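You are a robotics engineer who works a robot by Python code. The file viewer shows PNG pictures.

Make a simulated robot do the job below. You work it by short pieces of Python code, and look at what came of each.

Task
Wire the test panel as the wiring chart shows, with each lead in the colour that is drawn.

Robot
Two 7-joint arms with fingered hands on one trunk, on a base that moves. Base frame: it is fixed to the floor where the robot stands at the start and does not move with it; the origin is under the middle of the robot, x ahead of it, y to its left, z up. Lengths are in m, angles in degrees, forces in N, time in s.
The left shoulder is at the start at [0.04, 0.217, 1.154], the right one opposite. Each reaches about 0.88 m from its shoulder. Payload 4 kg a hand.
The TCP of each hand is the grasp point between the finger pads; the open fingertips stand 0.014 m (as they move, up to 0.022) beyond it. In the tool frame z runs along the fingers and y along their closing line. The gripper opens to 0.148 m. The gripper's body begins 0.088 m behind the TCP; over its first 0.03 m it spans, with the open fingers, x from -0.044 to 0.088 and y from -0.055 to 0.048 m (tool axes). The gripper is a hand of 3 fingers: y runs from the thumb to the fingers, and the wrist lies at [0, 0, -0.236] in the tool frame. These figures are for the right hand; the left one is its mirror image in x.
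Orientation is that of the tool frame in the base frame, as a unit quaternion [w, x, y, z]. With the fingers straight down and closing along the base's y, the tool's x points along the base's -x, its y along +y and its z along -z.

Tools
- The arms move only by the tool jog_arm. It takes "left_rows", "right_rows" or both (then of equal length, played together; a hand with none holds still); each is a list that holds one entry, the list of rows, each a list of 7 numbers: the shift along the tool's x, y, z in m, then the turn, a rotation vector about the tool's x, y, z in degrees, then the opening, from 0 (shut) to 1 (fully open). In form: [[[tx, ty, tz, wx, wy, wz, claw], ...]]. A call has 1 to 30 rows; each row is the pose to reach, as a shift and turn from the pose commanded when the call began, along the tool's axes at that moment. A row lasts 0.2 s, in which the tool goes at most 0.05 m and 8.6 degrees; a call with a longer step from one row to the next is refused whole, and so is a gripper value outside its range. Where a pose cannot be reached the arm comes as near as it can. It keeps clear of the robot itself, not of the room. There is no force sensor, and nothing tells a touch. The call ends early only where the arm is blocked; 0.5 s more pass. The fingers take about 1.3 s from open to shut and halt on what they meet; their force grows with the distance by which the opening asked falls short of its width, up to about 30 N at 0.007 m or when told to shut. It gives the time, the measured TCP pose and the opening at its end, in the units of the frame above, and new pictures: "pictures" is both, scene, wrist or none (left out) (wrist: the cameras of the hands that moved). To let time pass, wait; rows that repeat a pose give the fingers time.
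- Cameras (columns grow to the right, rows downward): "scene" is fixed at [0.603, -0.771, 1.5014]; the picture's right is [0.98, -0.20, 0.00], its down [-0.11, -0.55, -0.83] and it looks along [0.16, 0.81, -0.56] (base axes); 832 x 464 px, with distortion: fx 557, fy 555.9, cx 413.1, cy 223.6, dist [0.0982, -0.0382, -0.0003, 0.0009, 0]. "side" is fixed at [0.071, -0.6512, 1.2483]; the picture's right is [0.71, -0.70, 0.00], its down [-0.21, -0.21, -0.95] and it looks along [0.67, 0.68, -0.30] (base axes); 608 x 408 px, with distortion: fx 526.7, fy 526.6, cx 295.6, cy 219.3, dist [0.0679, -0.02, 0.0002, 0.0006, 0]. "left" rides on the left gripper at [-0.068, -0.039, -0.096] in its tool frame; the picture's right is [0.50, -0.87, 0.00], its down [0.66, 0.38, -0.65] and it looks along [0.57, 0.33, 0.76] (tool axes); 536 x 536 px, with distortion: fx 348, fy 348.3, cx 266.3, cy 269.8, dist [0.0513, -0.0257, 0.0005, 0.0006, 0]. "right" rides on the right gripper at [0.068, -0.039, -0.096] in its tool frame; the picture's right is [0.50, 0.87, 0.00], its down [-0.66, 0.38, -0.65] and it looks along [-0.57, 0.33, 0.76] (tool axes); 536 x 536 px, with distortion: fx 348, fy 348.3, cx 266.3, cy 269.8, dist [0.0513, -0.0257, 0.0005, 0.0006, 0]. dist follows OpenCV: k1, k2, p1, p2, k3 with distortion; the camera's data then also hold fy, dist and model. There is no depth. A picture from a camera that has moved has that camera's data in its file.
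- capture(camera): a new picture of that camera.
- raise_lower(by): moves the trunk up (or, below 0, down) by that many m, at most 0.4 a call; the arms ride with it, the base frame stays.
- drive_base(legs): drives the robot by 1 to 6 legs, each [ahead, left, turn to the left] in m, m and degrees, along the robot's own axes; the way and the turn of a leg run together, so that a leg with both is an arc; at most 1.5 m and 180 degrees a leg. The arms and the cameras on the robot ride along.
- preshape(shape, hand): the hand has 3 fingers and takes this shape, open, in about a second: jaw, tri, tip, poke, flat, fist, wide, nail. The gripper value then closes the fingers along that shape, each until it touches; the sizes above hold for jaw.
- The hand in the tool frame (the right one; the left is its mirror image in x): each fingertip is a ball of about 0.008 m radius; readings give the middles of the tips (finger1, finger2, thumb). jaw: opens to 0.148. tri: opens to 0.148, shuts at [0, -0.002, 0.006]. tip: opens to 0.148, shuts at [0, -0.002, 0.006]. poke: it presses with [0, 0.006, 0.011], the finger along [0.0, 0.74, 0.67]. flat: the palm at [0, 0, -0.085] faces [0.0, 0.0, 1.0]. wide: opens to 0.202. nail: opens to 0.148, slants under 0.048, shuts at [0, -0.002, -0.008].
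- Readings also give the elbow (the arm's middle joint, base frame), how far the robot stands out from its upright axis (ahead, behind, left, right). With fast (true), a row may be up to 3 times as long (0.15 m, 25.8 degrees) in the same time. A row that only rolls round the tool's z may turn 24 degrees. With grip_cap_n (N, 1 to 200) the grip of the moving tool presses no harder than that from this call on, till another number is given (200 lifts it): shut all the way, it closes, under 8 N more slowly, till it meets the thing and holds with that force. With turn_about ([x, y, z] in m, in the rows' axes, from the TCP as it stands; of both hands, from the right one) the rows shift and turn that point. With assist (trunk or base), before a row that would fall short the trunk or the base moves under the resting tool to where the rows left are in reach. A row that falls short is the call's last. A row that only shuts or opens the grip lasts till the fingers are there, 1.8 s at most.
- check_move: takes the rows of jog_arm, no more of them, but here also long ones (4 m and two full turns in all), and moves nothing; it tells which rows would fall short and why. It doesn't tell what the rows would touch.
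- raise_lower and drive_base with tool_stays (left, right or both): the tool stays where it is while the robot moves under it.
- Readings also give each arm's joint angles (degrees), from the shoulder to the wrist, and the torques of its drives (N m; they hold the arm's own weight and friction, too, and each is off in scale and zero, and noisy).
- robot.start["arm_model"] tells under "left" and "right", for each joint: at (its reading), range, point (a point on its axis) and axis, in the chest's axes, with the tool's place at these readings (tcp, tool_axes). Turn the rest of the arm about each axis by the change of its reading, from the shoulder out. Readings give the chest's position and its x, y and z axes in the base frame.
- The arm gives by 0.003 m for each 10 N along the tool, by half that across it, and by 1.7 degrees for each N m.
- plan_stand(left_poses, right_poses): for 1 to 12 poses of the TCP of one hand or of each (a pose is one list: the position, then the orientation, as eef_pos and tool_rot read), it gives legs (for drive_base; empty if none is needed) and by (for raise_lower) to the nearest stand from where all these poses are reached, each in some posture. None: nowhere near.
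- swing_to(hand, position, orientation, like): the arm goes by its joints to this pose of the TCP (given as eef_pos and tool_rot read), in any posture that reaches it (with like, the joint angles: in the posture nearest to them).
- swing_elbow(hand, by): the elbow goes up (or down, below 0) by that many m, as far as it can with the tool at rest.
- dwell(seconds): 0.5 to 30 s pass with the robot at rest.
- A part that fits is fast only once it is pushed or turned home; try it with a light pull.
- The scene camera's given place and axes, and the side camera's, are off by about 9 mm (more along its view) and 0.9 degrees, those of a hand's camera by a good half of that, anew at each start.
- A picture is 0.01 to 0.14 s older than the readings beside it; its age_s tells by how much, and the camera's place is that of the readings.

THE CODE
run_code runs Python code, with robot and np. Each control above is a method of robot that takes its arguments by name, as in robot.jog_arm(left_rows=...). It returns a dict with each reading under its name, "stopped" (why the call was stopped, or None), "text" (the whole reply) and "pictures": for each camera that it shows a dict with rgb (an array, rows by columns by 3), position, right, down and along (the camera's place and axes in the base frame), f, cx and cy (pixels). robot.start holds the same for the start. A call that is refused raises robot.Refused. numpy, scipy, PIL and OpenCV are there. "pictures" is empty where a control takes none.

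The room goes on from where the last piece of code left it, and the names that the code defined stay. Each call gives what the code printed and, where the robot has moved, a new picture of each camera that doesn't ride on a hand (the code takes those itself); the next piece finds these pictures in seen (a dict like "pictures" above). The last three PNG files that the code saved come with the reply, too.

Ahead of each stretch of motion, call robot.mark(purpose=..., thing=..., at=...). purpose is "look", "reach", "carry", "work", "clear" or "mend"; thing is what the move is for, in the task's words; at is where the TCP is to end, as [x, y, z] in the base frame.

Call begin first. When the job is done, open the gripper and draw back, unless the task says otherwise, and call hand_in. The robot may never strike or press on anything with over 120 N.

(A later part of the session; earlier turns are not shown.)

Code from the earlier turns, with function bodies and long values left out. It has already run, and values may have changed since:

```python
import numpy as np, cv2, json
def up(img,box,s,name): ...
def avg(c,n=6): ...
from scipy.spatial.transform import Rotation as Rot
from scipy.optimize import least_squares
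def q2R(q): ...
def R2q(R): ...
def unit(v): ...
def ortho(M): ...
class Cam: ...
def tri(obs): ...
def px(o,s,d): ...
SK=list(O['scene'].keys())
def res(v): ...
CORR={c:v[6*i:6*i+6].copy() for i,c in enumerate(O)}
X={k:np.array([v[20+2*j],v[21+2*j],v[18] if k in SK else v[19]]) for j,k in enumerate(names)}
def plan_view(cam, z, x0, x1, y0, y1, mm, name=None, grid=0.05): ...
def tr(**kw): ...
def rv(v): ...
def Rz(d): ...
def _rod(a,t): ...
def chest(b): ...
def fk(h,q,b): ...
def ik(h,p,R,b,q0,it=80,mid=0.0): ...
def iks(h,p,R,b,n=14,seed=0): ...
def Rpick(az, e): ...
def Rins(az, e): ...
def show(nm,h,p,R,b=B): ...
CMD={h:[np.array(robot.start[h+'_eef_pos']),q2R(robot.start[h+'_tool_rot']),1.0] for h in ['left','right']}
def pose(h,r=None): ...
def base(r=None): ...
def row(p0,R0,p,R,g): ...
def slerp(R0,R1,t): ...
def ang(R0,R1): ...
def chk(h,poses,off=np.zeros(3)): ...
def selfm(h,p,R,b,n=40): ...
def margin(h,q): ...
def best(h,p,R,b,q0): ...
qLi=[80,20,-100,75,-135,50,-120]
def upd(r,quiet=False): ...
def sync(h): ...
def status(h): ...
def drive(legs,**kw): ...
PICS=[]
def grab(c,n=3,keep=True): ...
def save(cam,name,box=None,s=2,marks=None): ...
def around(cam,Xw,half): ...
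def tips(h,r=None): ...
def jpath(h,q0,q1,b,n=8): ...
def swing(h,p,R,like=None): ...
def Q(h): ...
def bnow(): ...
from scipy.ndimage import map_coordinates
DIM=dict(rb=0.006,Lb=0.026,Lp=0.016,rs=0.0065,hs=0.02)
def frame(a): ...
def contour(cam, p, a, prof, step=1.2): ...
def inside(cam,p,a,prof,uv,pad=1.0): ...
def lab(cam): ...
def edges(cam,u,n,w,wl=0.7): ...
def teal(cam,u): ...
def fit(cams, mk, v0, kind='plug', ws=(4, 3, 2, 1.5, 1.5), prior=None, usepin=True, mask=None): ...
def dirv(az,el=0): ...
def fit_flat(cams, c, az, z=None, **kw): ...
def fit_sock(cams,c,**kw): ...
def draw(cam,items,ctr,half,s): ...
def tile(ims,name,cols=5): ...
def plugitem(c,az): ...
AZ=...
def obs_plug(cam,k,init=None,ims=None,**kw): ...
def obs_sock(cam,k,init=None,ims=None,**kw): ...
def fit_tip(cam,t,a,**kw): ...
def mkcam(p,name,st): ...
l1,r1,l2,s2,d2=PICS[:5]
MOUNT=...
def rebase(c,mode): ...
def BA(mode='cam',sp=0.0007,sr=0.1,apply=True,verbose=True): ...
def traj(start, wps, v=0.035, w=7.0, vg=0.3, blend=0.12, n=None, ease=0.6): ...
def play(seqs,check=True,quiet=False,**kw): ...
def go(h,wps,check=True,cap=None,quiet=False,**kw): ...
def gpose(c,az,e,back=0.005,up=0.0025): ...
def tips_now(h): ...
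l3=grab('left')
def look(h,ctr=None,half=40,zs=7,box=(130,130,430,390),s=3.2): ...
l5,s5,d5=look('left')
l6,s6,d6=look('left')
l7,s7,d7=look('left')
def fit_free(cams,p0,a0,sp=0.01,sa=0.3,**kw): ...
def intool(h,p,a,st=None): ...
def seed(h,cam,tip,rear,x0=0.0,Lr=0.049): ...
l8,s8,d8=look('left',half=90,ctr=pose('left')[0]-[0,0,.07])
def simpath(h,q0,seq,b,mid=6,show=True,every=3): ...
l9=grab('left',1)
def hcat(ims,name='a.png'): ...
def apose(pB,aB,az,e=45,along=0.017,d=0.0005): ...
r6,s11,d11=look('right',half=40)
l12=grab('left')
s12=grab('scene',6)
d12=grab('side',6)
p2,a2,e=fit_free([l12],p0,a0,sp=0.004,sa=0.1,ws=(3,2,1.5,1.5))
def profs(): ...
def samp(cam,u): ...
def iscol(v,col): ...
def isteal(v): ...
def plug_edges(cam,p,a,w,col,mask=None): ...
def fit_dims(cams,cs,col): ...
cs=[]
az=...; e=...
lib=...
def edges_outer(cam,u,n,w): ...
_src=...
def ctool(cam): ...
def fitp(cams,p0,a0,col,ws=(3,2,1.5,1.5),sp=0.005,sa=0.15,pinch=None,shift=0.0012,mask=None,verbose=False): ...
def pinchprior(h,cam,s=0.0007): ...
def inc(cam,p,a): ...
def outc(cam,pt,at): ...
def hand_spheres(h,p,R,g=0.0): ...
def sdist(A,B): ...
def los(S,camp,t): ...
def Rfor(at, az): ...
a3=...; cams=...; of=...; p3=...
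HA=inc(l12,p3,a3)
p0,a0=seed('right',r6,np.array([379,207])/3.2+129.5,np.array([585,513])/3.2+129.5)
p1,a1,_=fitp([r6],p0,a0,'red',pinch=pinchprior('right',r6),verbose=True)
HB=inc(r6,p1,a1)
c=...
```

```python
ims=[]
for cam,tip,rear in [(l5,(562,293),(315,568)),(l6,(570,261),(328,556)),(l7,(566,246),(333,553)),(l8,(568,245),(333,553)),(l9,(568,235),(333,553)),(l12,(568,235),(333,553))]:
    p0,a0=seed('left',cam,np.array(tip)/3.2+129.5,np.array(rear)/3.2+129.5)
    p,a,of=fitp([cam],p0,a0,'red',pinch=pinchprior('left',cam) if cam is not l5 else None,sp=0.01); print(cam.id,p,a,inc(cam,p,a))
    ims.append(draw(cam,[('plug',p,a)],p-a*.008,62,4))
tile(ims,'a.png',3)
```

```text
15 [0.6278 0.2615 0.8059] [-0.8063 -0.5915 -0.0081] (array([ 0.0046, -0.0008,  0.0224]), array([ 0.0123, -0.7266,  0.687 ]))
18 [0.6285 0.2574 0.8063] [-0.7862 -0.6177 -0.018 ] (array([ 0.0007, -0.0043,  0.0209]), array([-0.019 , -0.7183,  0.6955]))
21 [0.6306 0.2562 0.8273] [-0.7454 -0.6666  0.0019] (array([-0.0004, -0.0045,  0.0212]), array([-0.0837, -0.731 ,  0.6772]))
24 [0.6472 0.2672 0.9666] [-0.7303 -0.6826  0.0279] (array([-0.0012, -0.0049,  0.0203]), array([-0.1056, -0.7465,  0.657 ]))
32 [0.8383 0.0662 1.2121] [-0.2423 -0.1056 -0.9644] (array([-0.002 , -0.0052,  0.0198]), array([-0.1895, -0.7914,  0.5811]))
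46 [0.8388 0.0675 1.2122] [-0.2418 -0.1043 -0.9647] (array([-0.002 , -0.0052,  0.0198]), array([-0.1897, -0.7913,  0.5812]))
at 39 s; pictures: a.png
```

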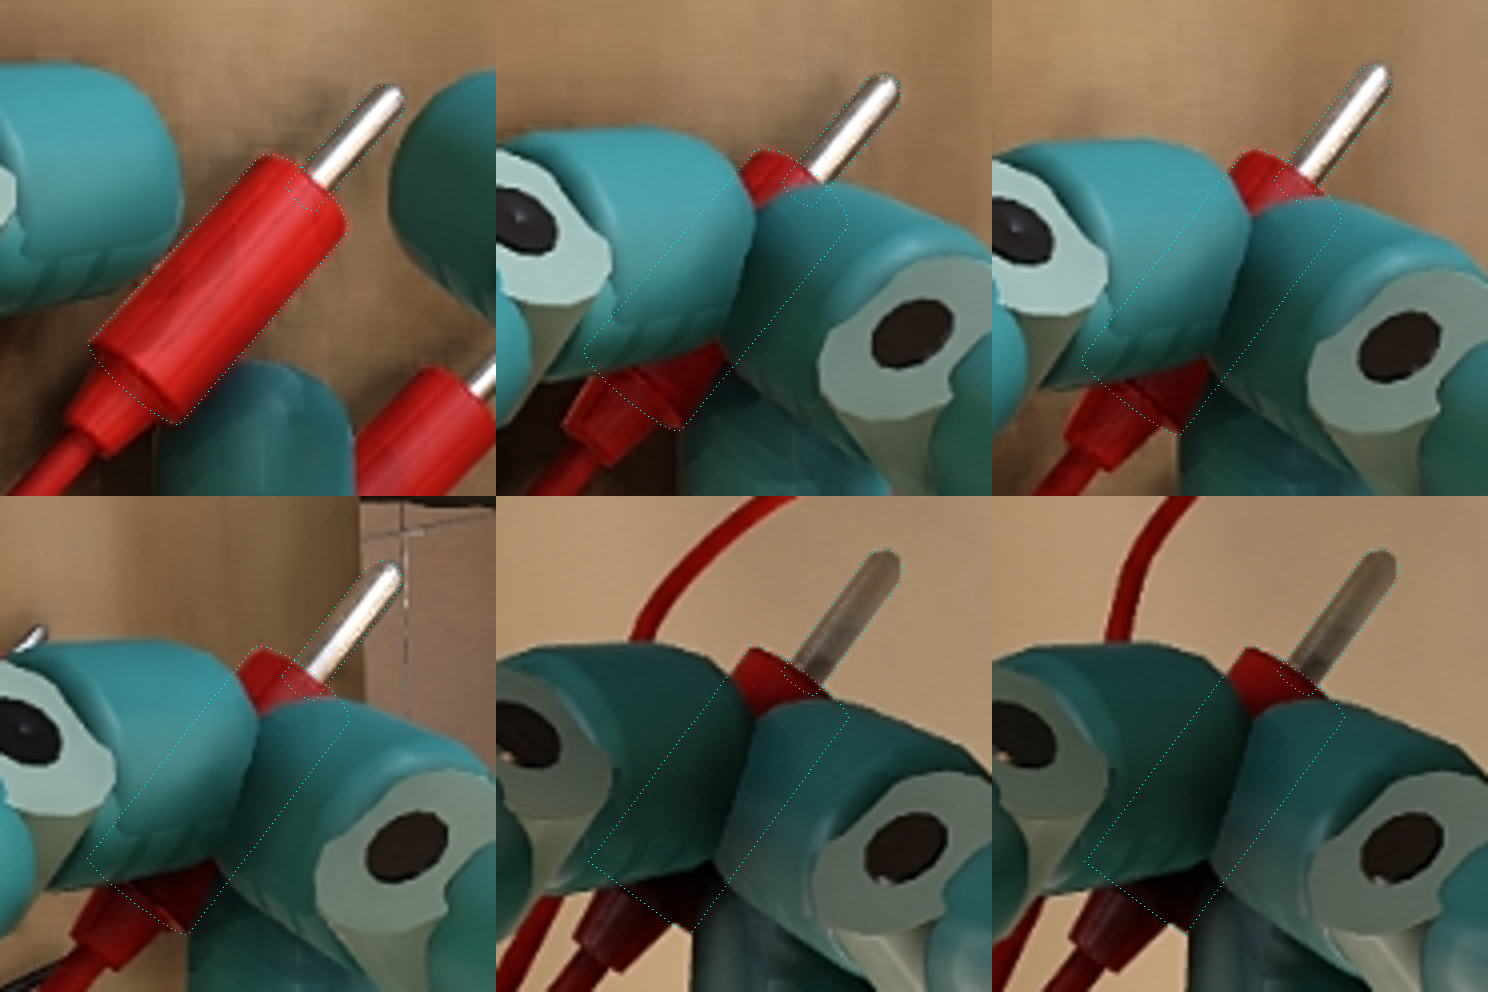

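```python
lib=r'''
def ipose(Hx,S,az,h):
    # TCP pose that puts the pin tip h above the socket top S
    R=Rfor(Hx[1],az); tip=Hx[0]+0.016*unit(Hx[1]); return S+[0,0,h]-R@tip,R
def sock_clear(h,p,R,g=0,skip=(),tall=()):
    S=hand_spheres(h,p,R,g); out=[]
    for k in SK:
        if k in skip: continue
        top=X[k][2]+(0.04 if k in tall else 0)
        dr=np.maximum(np.hypot(*(S[:,:2]-X[k][:2]).T)-0.0065,0); dz=np.maximum(S[:,2]-top,0); out.append((round(float((np.hypot(dr,dz)-S[:,3]).min()),4),k))
    return sorted(out)[:2],round(float((S[:,2]-S[:,3]).min()-0.8417),4)
'''
exec(lib); open('lib15.py','w').write(lib)
for az in [-15,-22,-30,-40]:
    p,R=ipose(HA,X['L12'],az,-0.016); print(az,sock_clear('left',p,R,0,['L12']),sock_clear('left',p,R,0.15,['L12']),best('left',p,R,bnow(),qLi))
pL,RL=ipose(HA,X['L12'],-30,0.025)
for pr,az in [((0.94,-0.09,1.05),45),((0.95,-0.08,1.04),45),((0.93,-0.10,1.06),40)]:
    Rr=Rfor(HB[1],az); pr=np.array(pr)
    sl=traj(tuple(CMD['left']),[(pL+[0,0,.06],RL,0),(pL,RL,0)],n=15); sr=traj(tuple(CMD['right']),[(pr,Rr,0.02)],n=9); sr+=[sr[-1]]*6
    print(pr,min(sdist(hand_spheres('left',*a),hand_spheres('right',*b)) for a,b in zip(sl,sr)),los(hand_spheres('right',pr,Rr),s12.p,X['L12']+[0,0,.01]),simpath('right',Q('right'),sr,bnow(),show=False),simpath('left',Q('left'),sl,bnow(),show=False))
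```

```text
-15 ([(0.0068, 'L0V'), (0.0257, 'LSIG')], 0.01) ([(0.0078, 'L0V'), (0.025, 'LSIG')], 0.0044) (np.float64(6.3186243430090485), array([  91.2728,   -2.2154, -121.6909,   70.8584, -157.6814,   53.0055, -109.5092]))
-22 ([(0.0125, 'L0V'), (0.0276, 'LSIG')], 0.01) ([(0.0123, 'L0V'), (0.0276, 'LSIG')], 0.0044) (np.float64(5.895905598944694), array([  89.1241,    2.1242, -117.2348,   72.0986, -158.1041,   46.8865, -116.3105]))
-30 ([(0.0168, 'L0V'), (0.0289, 'LSIG')], 0.01) ([(0.0175, 'L0V'), (0.0289, 'LSIG')], 0.0044) (np.float64(10.179515019576968), array([  87.0107,    5.9575, -113.148 ,   71.7518, -153.8205,   38.2958, -126.1469]))
-40 ([(0.0214, 'L0V'), (0.0362, 'LSIG')], 0.01) ([(0.0223, 'L0V'), (0.0362, 'LSIG')], 0.0044) (np.float64(24.9866659116839), array([  88.4324,    7.5659, -116.4808,   68.6423, -139.0133,   22.7677, -136.6638]))
[ 0.94 -0.09  1.05] 0.04785649693254164 0.05447536801788101 (np.float64(49.392916218222425), array([ 88.5227,  28.688 , -62.1369,  53.8324, 114.0095, -96.4638,   6.1749])) (np.float64(14.42824255520594), array([  89.2728,    7.7391, -108.2102,   74.7526, -149.5718,   42.7729, -134.1617]))
[ 0.95 -0.08  1.04] 0.04666432984856292 0.05653704110296967 (np.float64(48.220854426587394), array([ 87.9921,  26.1565, -61.7164,  50.2212, 112.3345, -95.1343,   4.0806])) (np.float64(14.42824255520594), array([  89.2728,    7.7391, -108.2102,   74.7526, -149.5718,   42.7729, -134.1617]))
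[ 0.93 -0.1   1.06] 0.04740982351373897 0.05257359780307519 (np.float64(50.7360384810673), array([ 89.2176,  32.1076, -63.9391,  60.7992, 112.9048, -95.794 ,  14.7714])) (np.float64(14.42824255520594), array([  89.2728,    7.7391, -108.2102,   74.7526, -149.5718,   42.7729, -134.1617]))
at 39 s; pictures: none, as the robot has not moved
```

```python
pL,RL=ipose(HA,X['L12'],-35,0.015); pr=np.array([0.94,-0.09,1.04]); Rr=Rfor(HB[1],45)
sl=traj(tuple(CMD['left']),[(pL+[0,0,.07],RL,0),(pL,RL,0)],n=16,ease=0.9); sr=traj(tuple(CMD['right']),[(pr,Rr,0.02)],n=10,ease=0.8)
robot.mark(purpose='carry',thing='red lead to left motor +12',at=[float(v) for v in pL])
play({'left':sl,'right':sr})
l13,s13,d13=look('left',half=30); r7=grab('right')
hcat([save(l13,None,s=1.6,marks=[X[k] for k in SK]),save(r7,None,box=(130,130,430,390),s=2.5)],'b.png')
```

```text
left joints allow a turn about the tool's z of : [90.0, -360.0]
right joints allow a turn about the tool's z of : [190.0, -180.0]
left t 44.0 p [0.9253 0.029  0.9069] err mm [-0.2 -1.   0.1] deg 0.16 gap 0.0022 q [  84.   10. -100.   74. -148.   41. -147.] elb [0.6206, 0.3684, 1.1099]
   tips [[-0.009, 0.0044, 0.0063], [0.0094, 0.0018, 0.0056], [-0.0002, -0.0024, 0.0041]] tau [13.64, -0.54, 8.37, -0.07, -0.49, -0.38, 0.16]
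right t 44.0 p [ 0.9403 -0.0912  1.0401] err mm [ 0.3 -1.2  0.1] deg 0.06 gap 0.0152 q [ 88.  30. -64.  57. 114. -94.   6.] elb [0.5905, -0.2564, 1.1558]
   tips [[0.0115, 0.0065, 0.0043], [-0.0107, 0.006, 0.0046], [0.0007, -0.0085, 0.0029]] tau [21.8, -0.72, 7.34, -0.09, 0.14, 0.32, 0.12]
at 44 s; pictures: scene, side, a.png, b.png
```

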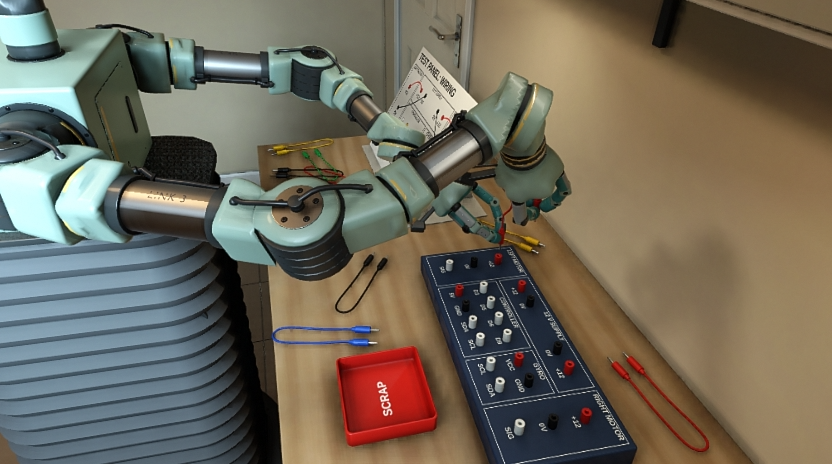

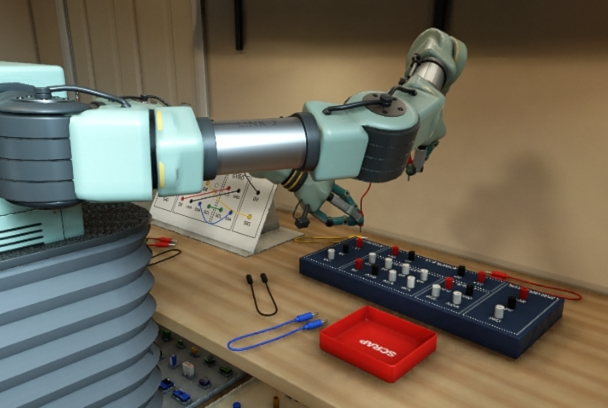

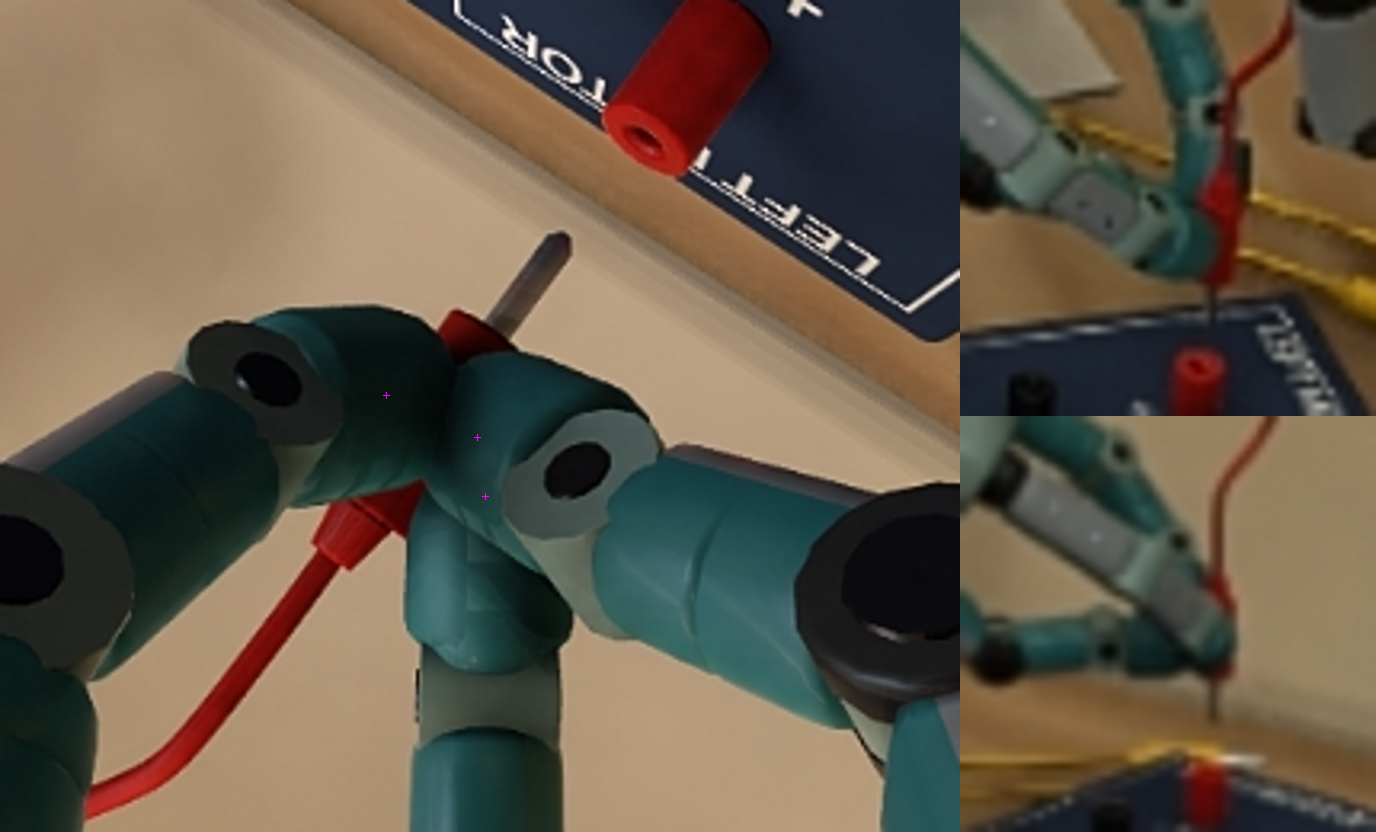

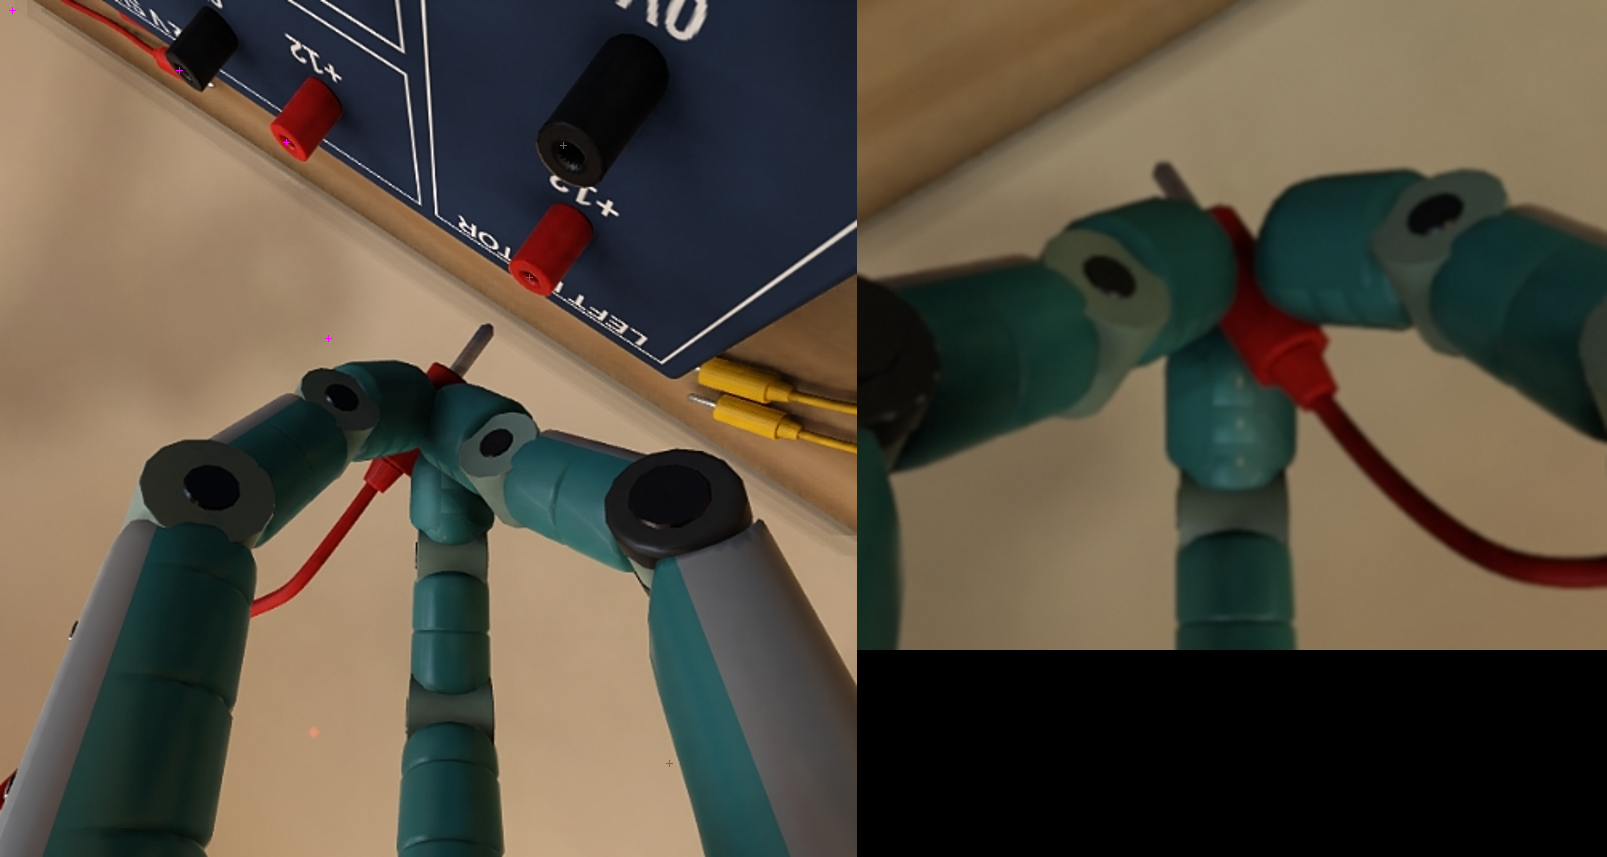

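```python
ims=[]
for k,uv in dict(L12=(532,277),L0V=(570,154),SL12=(290,143),SL0V=(184,73)).items():
    c,e=obs_sock(l13,k,np.array(uv)/1.6-.2,ims=None,ws=(4,3,2,1.5,1.5)); print(k,c,X[k],e); ims.append(draw(l13,[('sock',c,np.array([0,0,1.]))],c-[0,0,.009],55 if k=='L0V' else 40,3 if k=='L0V' else 4))
BA('eef',apply=False); BA('cam')
for c in (s13,d13): c.set(CORR[c.name])
p0,a0=outc(l13,*HA)
for cams in ([l13],[l13,s13],[l13,s13,d13]):
    p,a,of=fitp(cams,p0,a0,'red',pinch=pinchprior('left',l13),shift=0.0004,verbose=True); print(inc(l13,p,a),'tip-sock mm',(p+.016*a-X['L12'])*1e3,'axis',a)
ims+=[draw(s13,[('plug',p+of[1],a),('sock',X['L12'],np.array([0,0,1.]))],p-[0,0,.01],20,8),draw(d13,[('plug',p+of[2],a),('sock',X['L12'],np.array([0,0,1.]))],p-[0,0,.01],20,8)]
tile(ims,'a.png',3)
```

```text
L12 [0.9365 0.0223 0.8597] [0.9352 0.0221 0.8597] 0.2658617538725388
L0V [0.8885 0.022  0.8597] [0.8867 0.0203 0.8597] 0.13978456809063844
SL12 [ 0.9523 -0.0606  0.8597] [ 0.9512 -0.0606  0.8597] 0.2952019814389464
SL0V [ 0.9515 -0.0992  0.8597] [ 0.9517 -0.1011  0.8597] 0.34414141791678443
eef cost 84.6 n 358 z [0.86   0.8063] [0.0007 0.0006]
  scene [ 1.7  1.5 -1.9] [ 0.05  0.27 -1.02] sd [1.7 1.5 1.6]
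  side [ 0.7 -2.4 -7.9] [-0.24  0.21 -0.23] sd [2.2 2.  1.6]
  left [-3.3 -4.8 -0.1] [ 0.31  0.1  -0.26] sd [0.9 1.  0.7]
  right [-3.   1.2  0.7] [-0.25 -0.13  0.3 ] sd [0.9 0.9 0.6]
   pic 7 right [-0.2 -0.2  0.5] [ 0.04 -0.05  0.  ]
   pic 1 right [-0.3  0.2  0. ] [-0.03 -0.05  0.1 ]
   pic 0 left [0.  0.1 0.1] [-0.02 -0.02  0.06]
   pic 2 left [-0.4  0.4 -0.1] [-0.    0.   -0.05]
   pic 11 left [ 0.3 -0.2  0.1] [ 0.03  0.02 -0.  ]
   pic 27 right [ 0.3  0.  -0.5] [-0.03  0.08 -0.07]
   pic 49 left [-0.1 -0.5 -0.1] [ 0.03  0.01 -0.03]
cam cost 83.5 n 358 z [0.8598 0.8062] [0.0007 0.0006]
  scene [ 0.1  1.9 -0.2] [ 0.08  0.34 -1.02] sd [1.7 1.5 1.6]
  side [-0.6 -2.  -6.2] [-0.23  0.24 -0.21] sd [2.2 2.  1.6]
  left [-2.9 -5.6  0.1] [ 0.31  0.   -0.28] sd [0.9 1.  0.7]
  right [-3.5  1.4  1. ] [-0.24 -0.06  0.39] sd [0.9 0.9 0.6]
   pic 7 right [-0.2  0.   0.1] [-0.   -0.05  0.01]
   pic 1 right [ 0.2  0.1 -0.1] [-0.02  0.02  0.04]
   pic 0 left [-0.1  0.1  0. ] [-0.01 -0.04  0.06]
   pic 2 left [-0.4  0.4  0.3] [-0.   -0.01 -0.02]
   pic 11 left [ 0.4 -0.6 -0.1] [ 0.05  0.04 -0.01]
   pic 27 right [-0.2 -0.   0. ] [-0.    0.03 -0.01]
   pic 49 left [ 0.  -0.1 -0.2] [-0.    0.01 -0.06]
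  n [98] sd mm [0.58 0.09 0.1 ] deg [0.9 0.2] nuis [ 0.    0.   -0.22]
(array([-0.0021, -0.0051,  0.0201]), array([-0.1934, -0.787 ,  0.5859])) tip-sock mm [ 0.0651 -0.8555 14.714 ] axis [-0.0075 -0.0052 -1.    ]
  n [98, 30] sd mm [0.4  0.07 0.08] deg [0.8 0.2] nuis [ 0.    0.   -0.21  0.03 -0.08 -0.1 ]
(array([-0.0021, -0.005 ,  0.0202]), array([-0.1922, -0.7861,  0.5875])) tip-sock mm [ 0.1457 -0.8685 14.7043] axis [-0.0054 -0.0056 -1.    ]
  n [98, 30, 19] sd mm [0.37 0.06 0.08] deg [0.7 0.2] nuis [ 0.   -0.   -0.24  0.13 -0.05 -0.09 -0.25 -0.08 -0.12]
(array([-0.0021, -0.0051,  0.02  ]), array([-0.1916, -0.7855,  0.5885])) tip-sock mm [ 0.0054 -0.8514 14.7396] axis [-0.0041 -0.0059 -1.    ]
at 44 s; pictures: a.png
```

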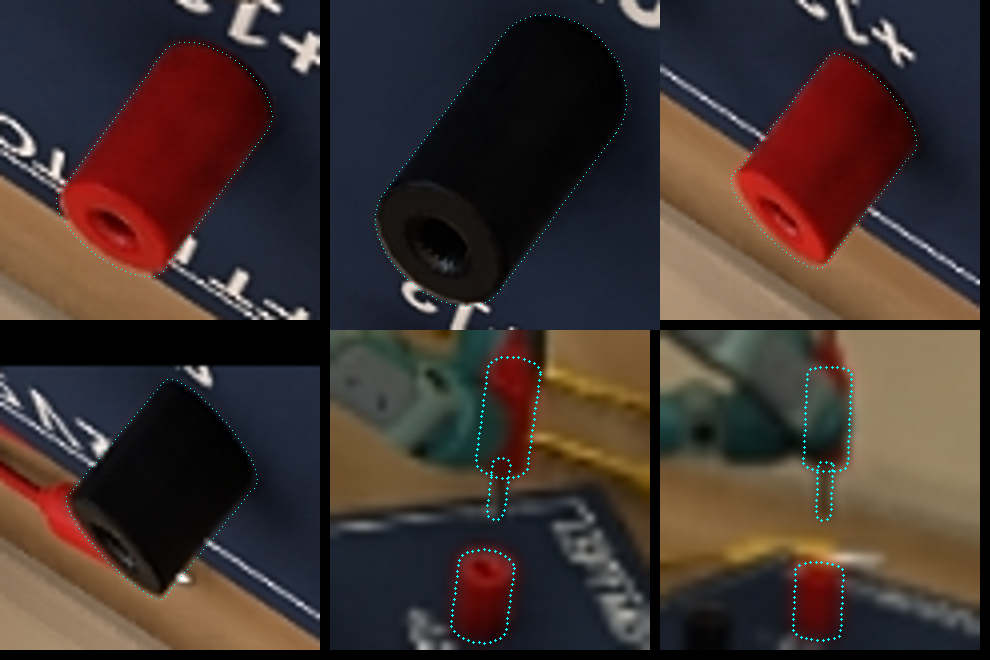

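```python
tip=p+.016*a; dxy=np.r_[(X['L12']-tip)[:2],0]; h0=tip[2]-X['L12'][2]; HA=inc(l13,p,a)
pc,Rc,g=CMD['left']; pTop=pc+dxy-[0,0,h0]
robot.mark(purpose='work',thing='plug the red lead into left motor +12',at=[float(v) for v in pTop-[0,0,.016]])
play({'left':[(pTop+[0,0,z],Rc,0) for z in (0.010,0.005,0.002,-0.001,-0.004,-0.007)]},check=False)
l14,s14,d14=look('left',half=30)
def meas(h,cam,Hx,col,k,others=()):
    p0,a0=outc(cam,*Hx); S=X[k]
    def mask(c,part,L,u): return ~inside(c,S,np.array([0,0,1.]),profs()['sock'],u,0.5) if part=='pin' else np.ones(len(u),bool)
    p,a,of=fitp([cam]+list(others),p0,a0,col,pinch=pinchprior(h,cam),shift=0.0004,mask=mask,ws=(4,3,2,1.5,1.5))
    Hn=inc(cam,p,a); print('in hand',Hn[0]*1e3,Hn[1],'moved mm',((Hn[0]-Hx[0])*1e3).round(1),'turned',round(np.degrees(np.arccos(min(1,Hn[1]@Hx[1]))),1),'shoulder-sock mm',((p-S)*1e3).round(1),'axis',a); return p,a,Hn
p,a,Hn=meas('left',l14,HA,'red','L12')
```

```text
left joints allow a turn about the tool's z of : [90.0, -360.0]
left t 45.7 p [0.9253 0.0313 0.887 ] err mm [-0.2  0.5  2. ] deg 0.13 gap 0.0021 q [  81.   10. -100.   73. -150.   40. -146.] elb [0.6195, 0.3696, 1.0948]
   tips [[-0.009, 0.0044, 0.0063], [0.0094, 0.0018, 0.0056], [-0.0006, -0.0025, 0.0037]] tau [12.32, 0.34, 7.2, -0.19, -0.21, -0.23, 0.17]
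in hand [-2.5073 -4.7573 19.9501] [-0.2196 -0.7764  0.5907] moved mm [-0.4  0.3 -0.1] turned 1.7 shoulder-sock mm [-0.4  1.4 11.6] axis [-0.0155 -0.0336 -0.9993]
at 46 s; pictures: scene, side, a.png
```

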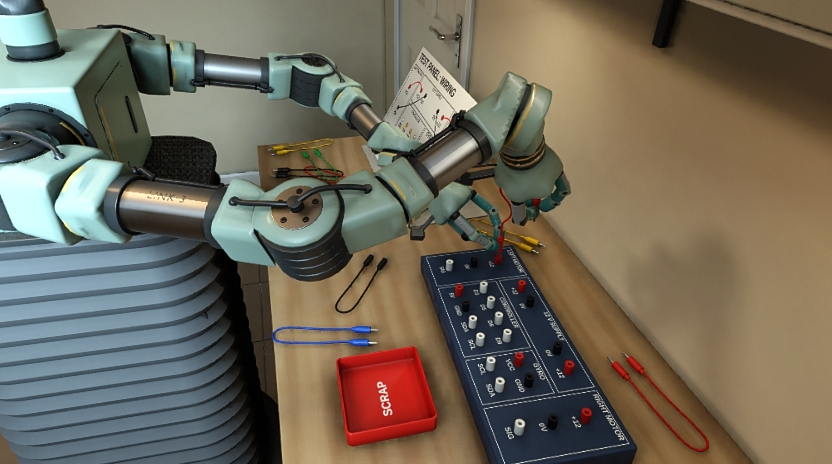

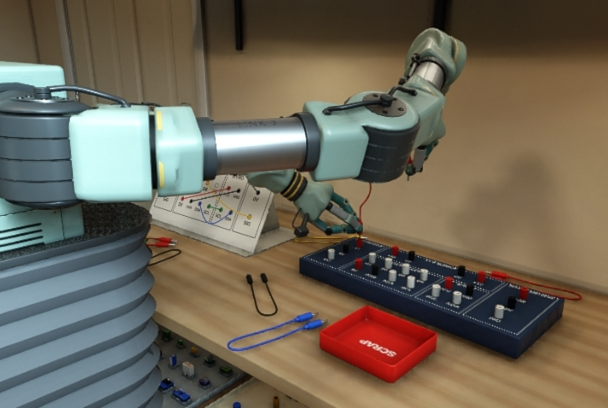

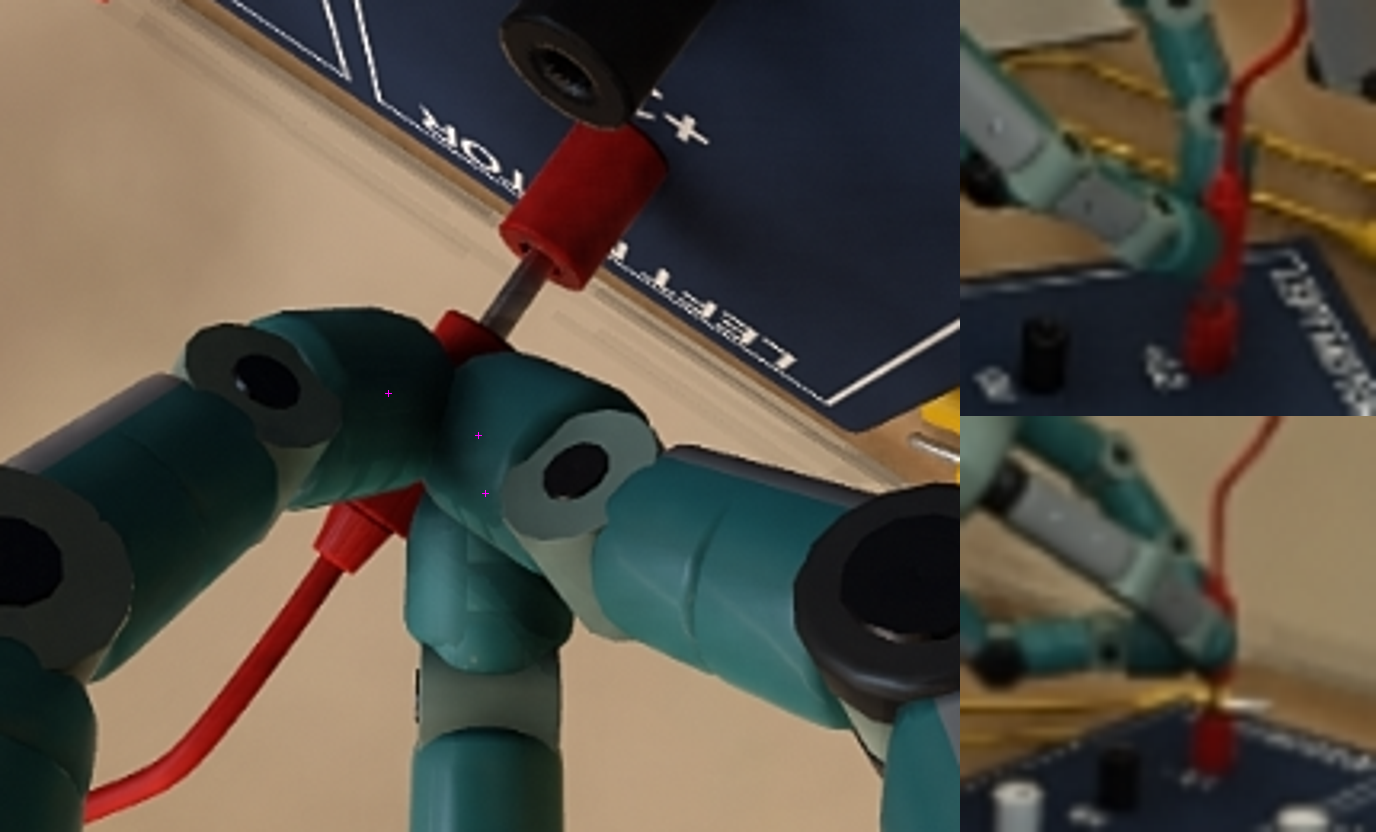

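```python
pc,Rc,g=CMD['left']; c=np.array([0.0003,-0.0011,0])
play({'left':[(pc+c+[0,0,-z],Rc,0) for z in (0.0015,0.004,0.007,0.0095,0.0115)]},check=False)
l15,s15,d15=look('left',half=30)
p,a,Hn2=meas('left',l15,Hn,'red','L12')
```

```text
left joints allow a turn about the tool's z of : [90.0, -360.0]
left t 47.2 p [0.9254 0.0298 0.8777] err mm [-0.4  0.1  4.2] deg 0.58 gap 0.0022 q [  80.   10. -100.   72. -151.   39. -146.] elb [0.6173, 0.3698, 1.0876]
   tips [[-0.0071, 0.0066, 0.0061], [0.0104, 0.0029, 0.0044], [-0.0003, -0.0016, 0.0031]] tau [9.56, -0.07, 3.84, 0.13, 0.58, 0.27, 0.16]
in hand [-1.7458 -3.3121 18.9902] [-0.2144 -0.8058  0.5521] moved mm [ 0.8  1.4 -1. ] turned 2.8 shoulder-sock mm [2.9 1.1 4.4] axis [-0.0433  0.0004 -0.9991]
at 47 s; pictures: scene, side, a.png
```

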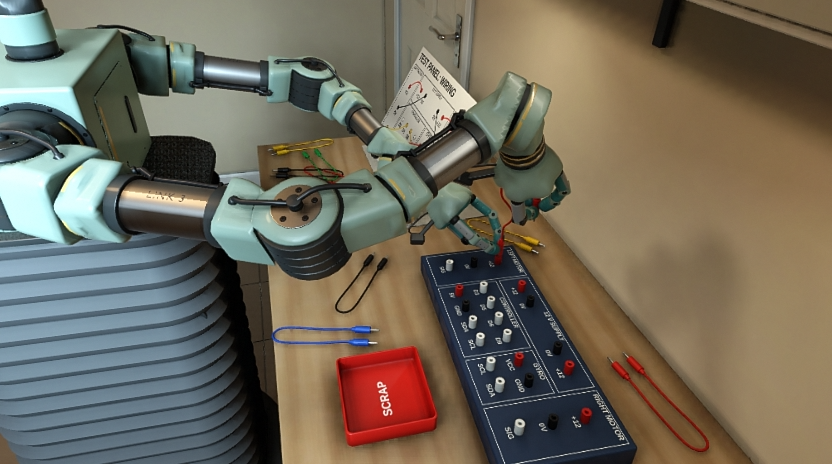

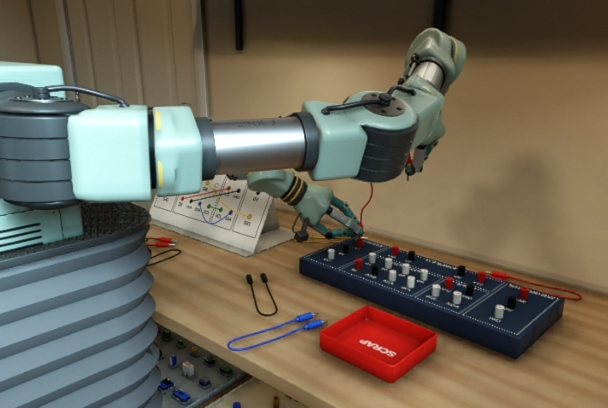

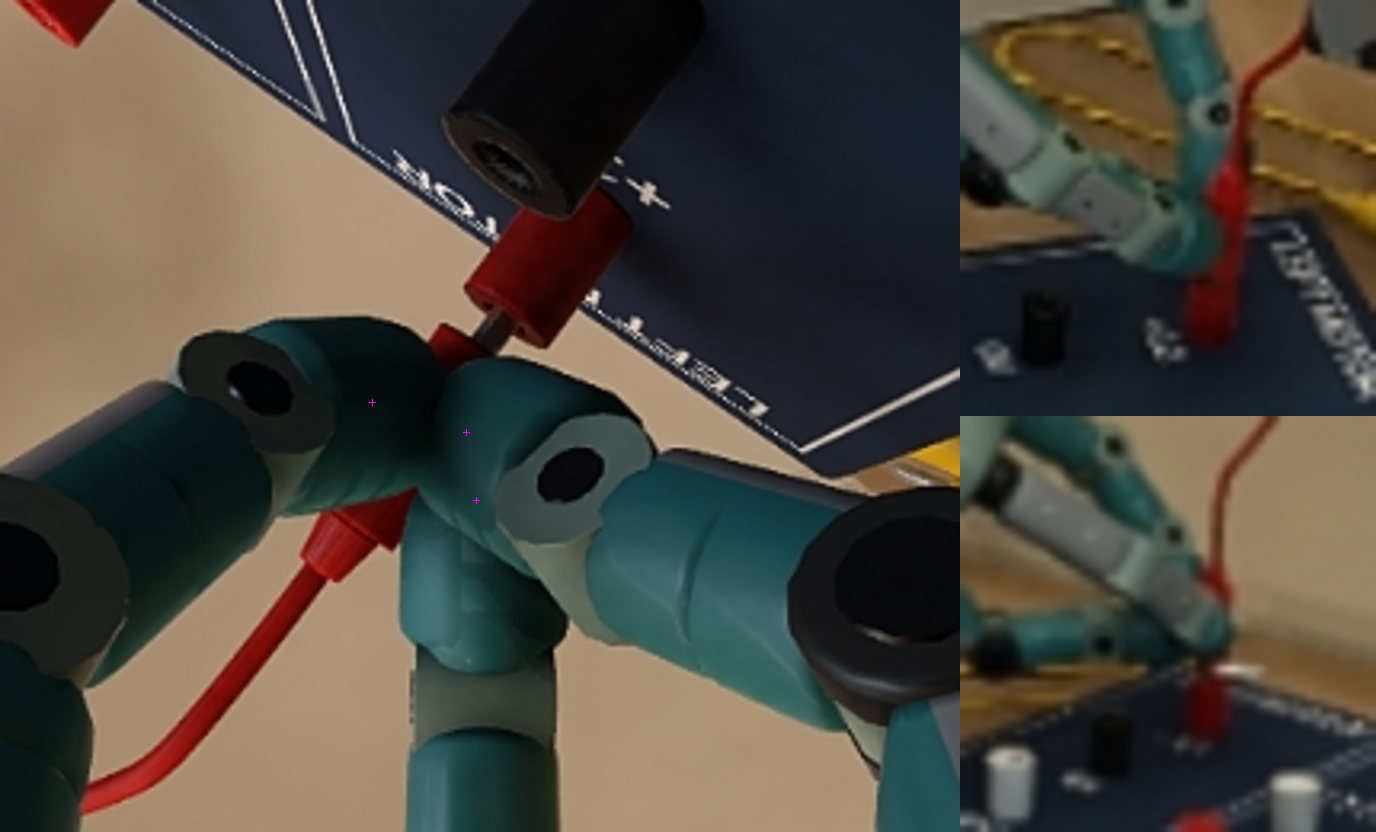

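```python
pc,Rc,g=CMD['left']; c=np.array([-0.0015,-0.0003,0])
play({'left':[(pc+c*min(1,z/0.003)+[0,0,-z],Rc,0) for z in (0.001,0.003,0.005,0.0065)]},check=False)
l16,s16,d16=look('left',half=30)
p,a,Hn3=meas('left',l16,Hn2,'red','L12')
```

```text
left joints allow a turn about the tool's z of : [80.0, -360.0]
left t 48.3 p [0.9242 0.0305 0.8719] err mm [-0.1  1.1  4.9] deg 0.47 gap 0.0018 q [  80.   10. -100.   72. -152.   39. -145.] elb [0.6174, 0.3684, 1.0857]
   tips [[-0.0081, 0.0067, 0.0057], [0.0104, 0.0029, 0.0044], [0.0004, -0.0004, 0.0032]] tau [9.4, -0.74, 4.13, 0.58, 0.67, 0.3, 0.17]
in hand [-1.211  -0.0603 15.7894] [-0.2011 -0.8027  0.5615] moved mm [ 0.5  3.3 -3.2] turned 0.9 shoulder-sock mm [-0.5  1.4  3.2] axis [-0.027   0.0035 -0.9996]
at 48 s; pictures: scene, side, a.png
```

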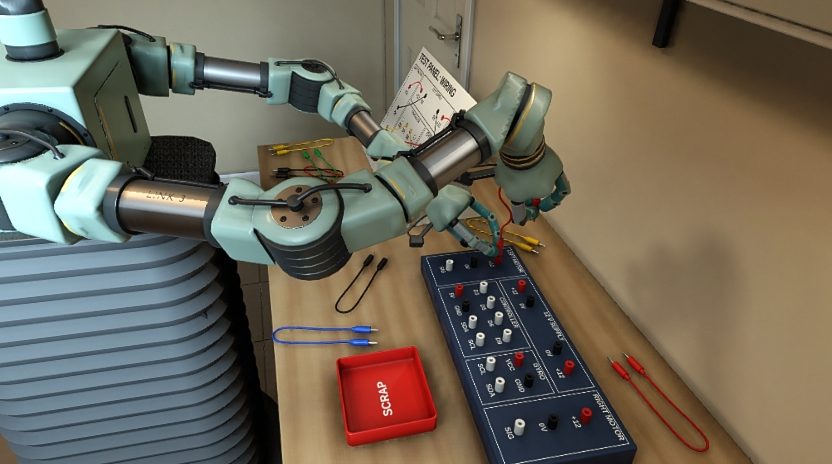

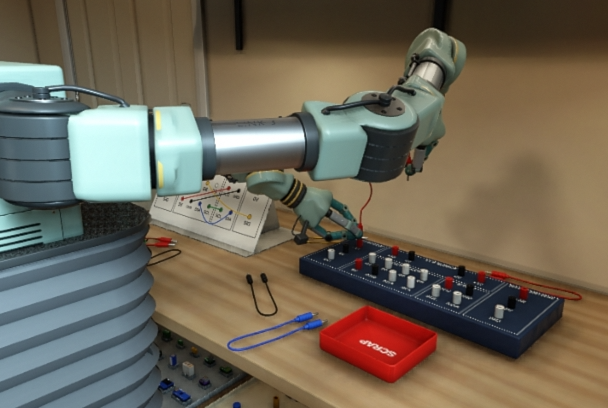

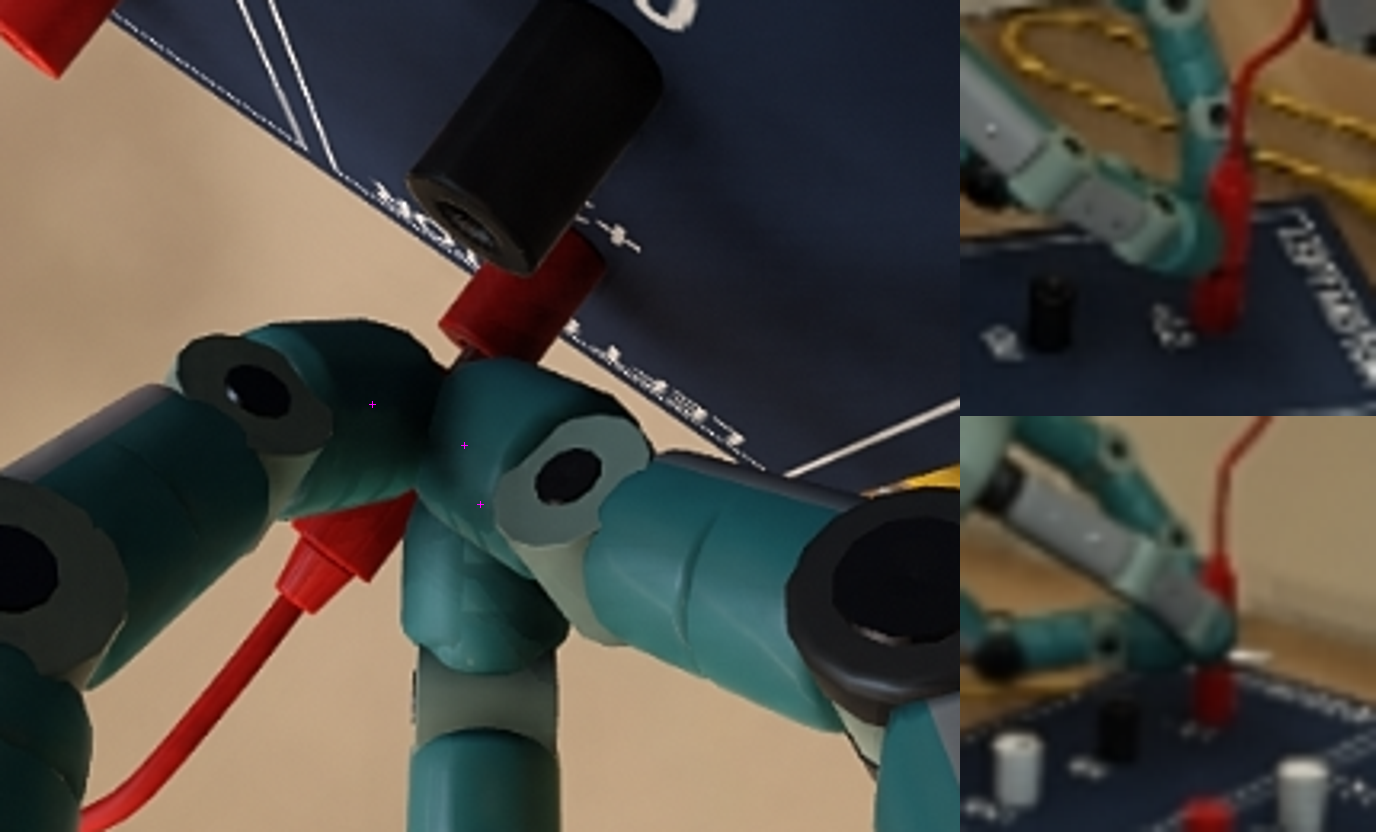

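```python
pc,Rc,g=CMD['left']; pm=pose('left')[0]
Sh=X['L12']+[0,0,0.0032]
offc=ctool(l16)[0]-pm; print(offc)
pn=Sh+[0,0,0.018]-Rc@np.array([0,0.0065,0.005])-offc; print(pn-pm)
robot.mark(purpose='mend',thing='push the red plug home in left motor +12',at=[float(v) for v in pn-[0,0,.004]])
play({'left':[(pm+[0,0,-0.001],Rc,0.06),(pm+[0,0,.002],Rc,0.14),(0.5*pm+0.5*pn+[0,0,.002],Rc,0.16),(pn,Rc,0.16),(pn,Rc,0.16)]},check=False)
l17,s17,d17=look('left',half=30)
```

```text
[0.001  0.0012 0.0006]
[ 0.0047 -0.004   0.0064]
left joints allow a turn about the tool's z of : [90.0, -360.0]
left t 49.6 p [0.9286 0.0266 0.8776] err mm [-0.3  0.1 -0.7] deg 0.12 gap 0.0238 q [  81.    9. -100.   70. -149.   38. -147.] elb [0.6188, 0.3602, 1.0897]
   tips [[-0.0167, 0.0103, 0.0055], [0.0168, 0.0107, 0.0062], [0.0, -0.0205, 0.0062]] tau [14.24, -1.12, 7.98, 0.12, -0.36, -0.41, 0.11]
at 50 s; pictures: scene, side, a.png
```

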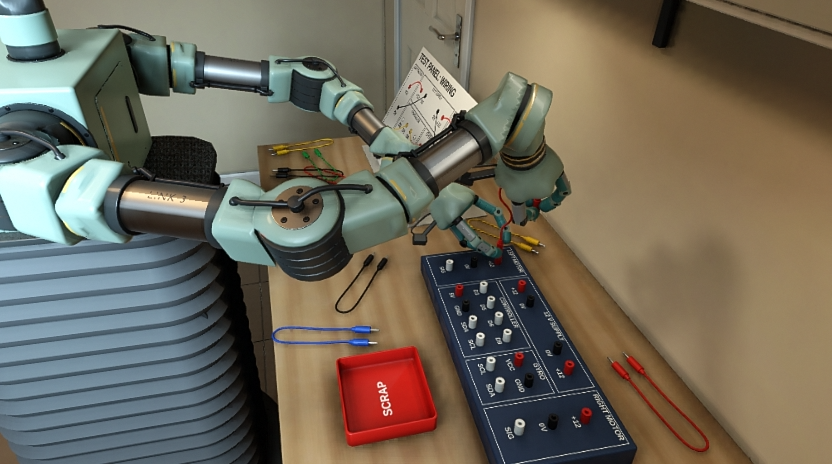

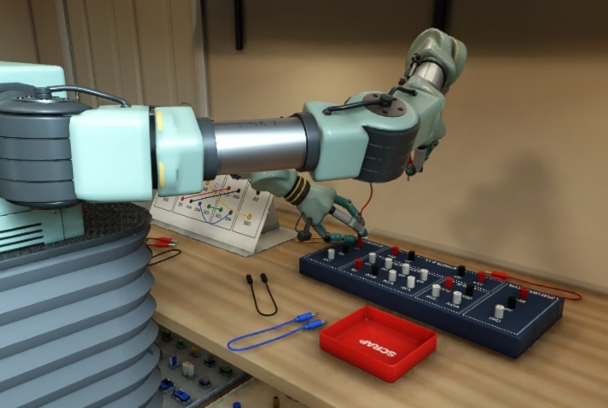

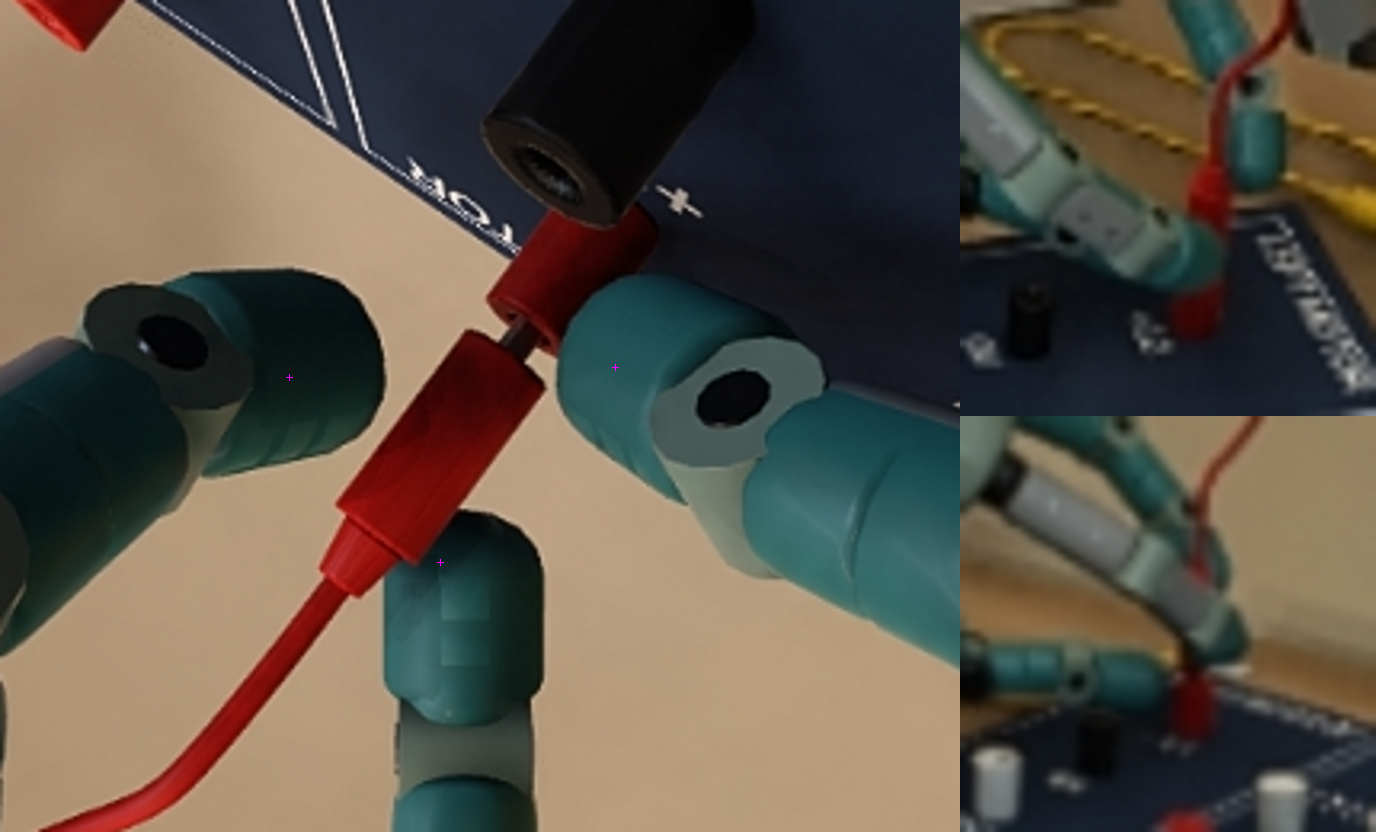

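```python
lib=r'''
def locate(cam,keys,ws=(6,4,3,2,1.5),sp=0.001,sr=0.12,show=None):
    # refine this picture's camera pose on known sockets
    ob=[]
    for k in keys:
        c,e=fit_sock([cam],X[k],ws=ws,mask=lambda cm,part,L,u:~isteal(samp(cm,u))); ob.append((X[k],cam.proj(c),e))
        if show is not None: show.append(draw(cam,[('sock',c,np.array([0,0,1.]))],c-[0,0,.009],50,3))
    c0=CORR[cam.name].copy()
    def rs(v):
        cam.set(c0+v); r=[v[:3]/sp,v[3:]/np.radians(sr)]
        for x,uv,e in ob: r.append((cam.proj(x)-uv)/(0.4+0.0002*cam.fx/np.linalg.norm(x-cam.p)))
        return np.concatenate(r)
    s=least_squares(rs,np.zeros(6),x_scale=1e-3,loss='soft_l1'); rs(s.x); print('locate',(s.x[:3]*1e3).round(1),np.degrees(s.x[3:]).round(2),'res',s.fun[6:].round(1)); return s.x
'''
exec(lib); open('lib16.py','w').write(lib)
ims=[]; locate(l17,['L0V','L12'],show=ims)
p0,a0=seed('left',l17,np.array([557,280])/3.2+129.5,np.array([340,583])/3.2+129.5)
S=X['L12']; mask=lambda c,part,L,u:(~inside(c,S,np.array([0,0,1.]),profs()['sock'],u,0.5) if part=='pin' else np.ones(len(u),bool))
p,a,of=fitp([l17],S+[0,0,.004],np.array([0,0,-1.]),'red',mask=mask,ws=(5,4,3,2,1.5),sp=0.002); print((p-S)*1e3,a,inc(l17,p,a))
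ims.append(draw(l17,[('plug',p,a),('sock',S,-a)],p,80,4)); hcat(ims)
```

```text
locate [-1.3 -0.5  0.3] [ 0.03  0.01 -0.01] res [-1.3  0.5  0.9 -1. ]
[ 2.4518 -0.5214  2.1189] [ 0.0129  0.0013 -0.9999] (array([-0.0013, -0.0065,  0.0156]), array([-0.1728, -0.7822,  0.5986]))
at 50 s; pictures: a.png
```

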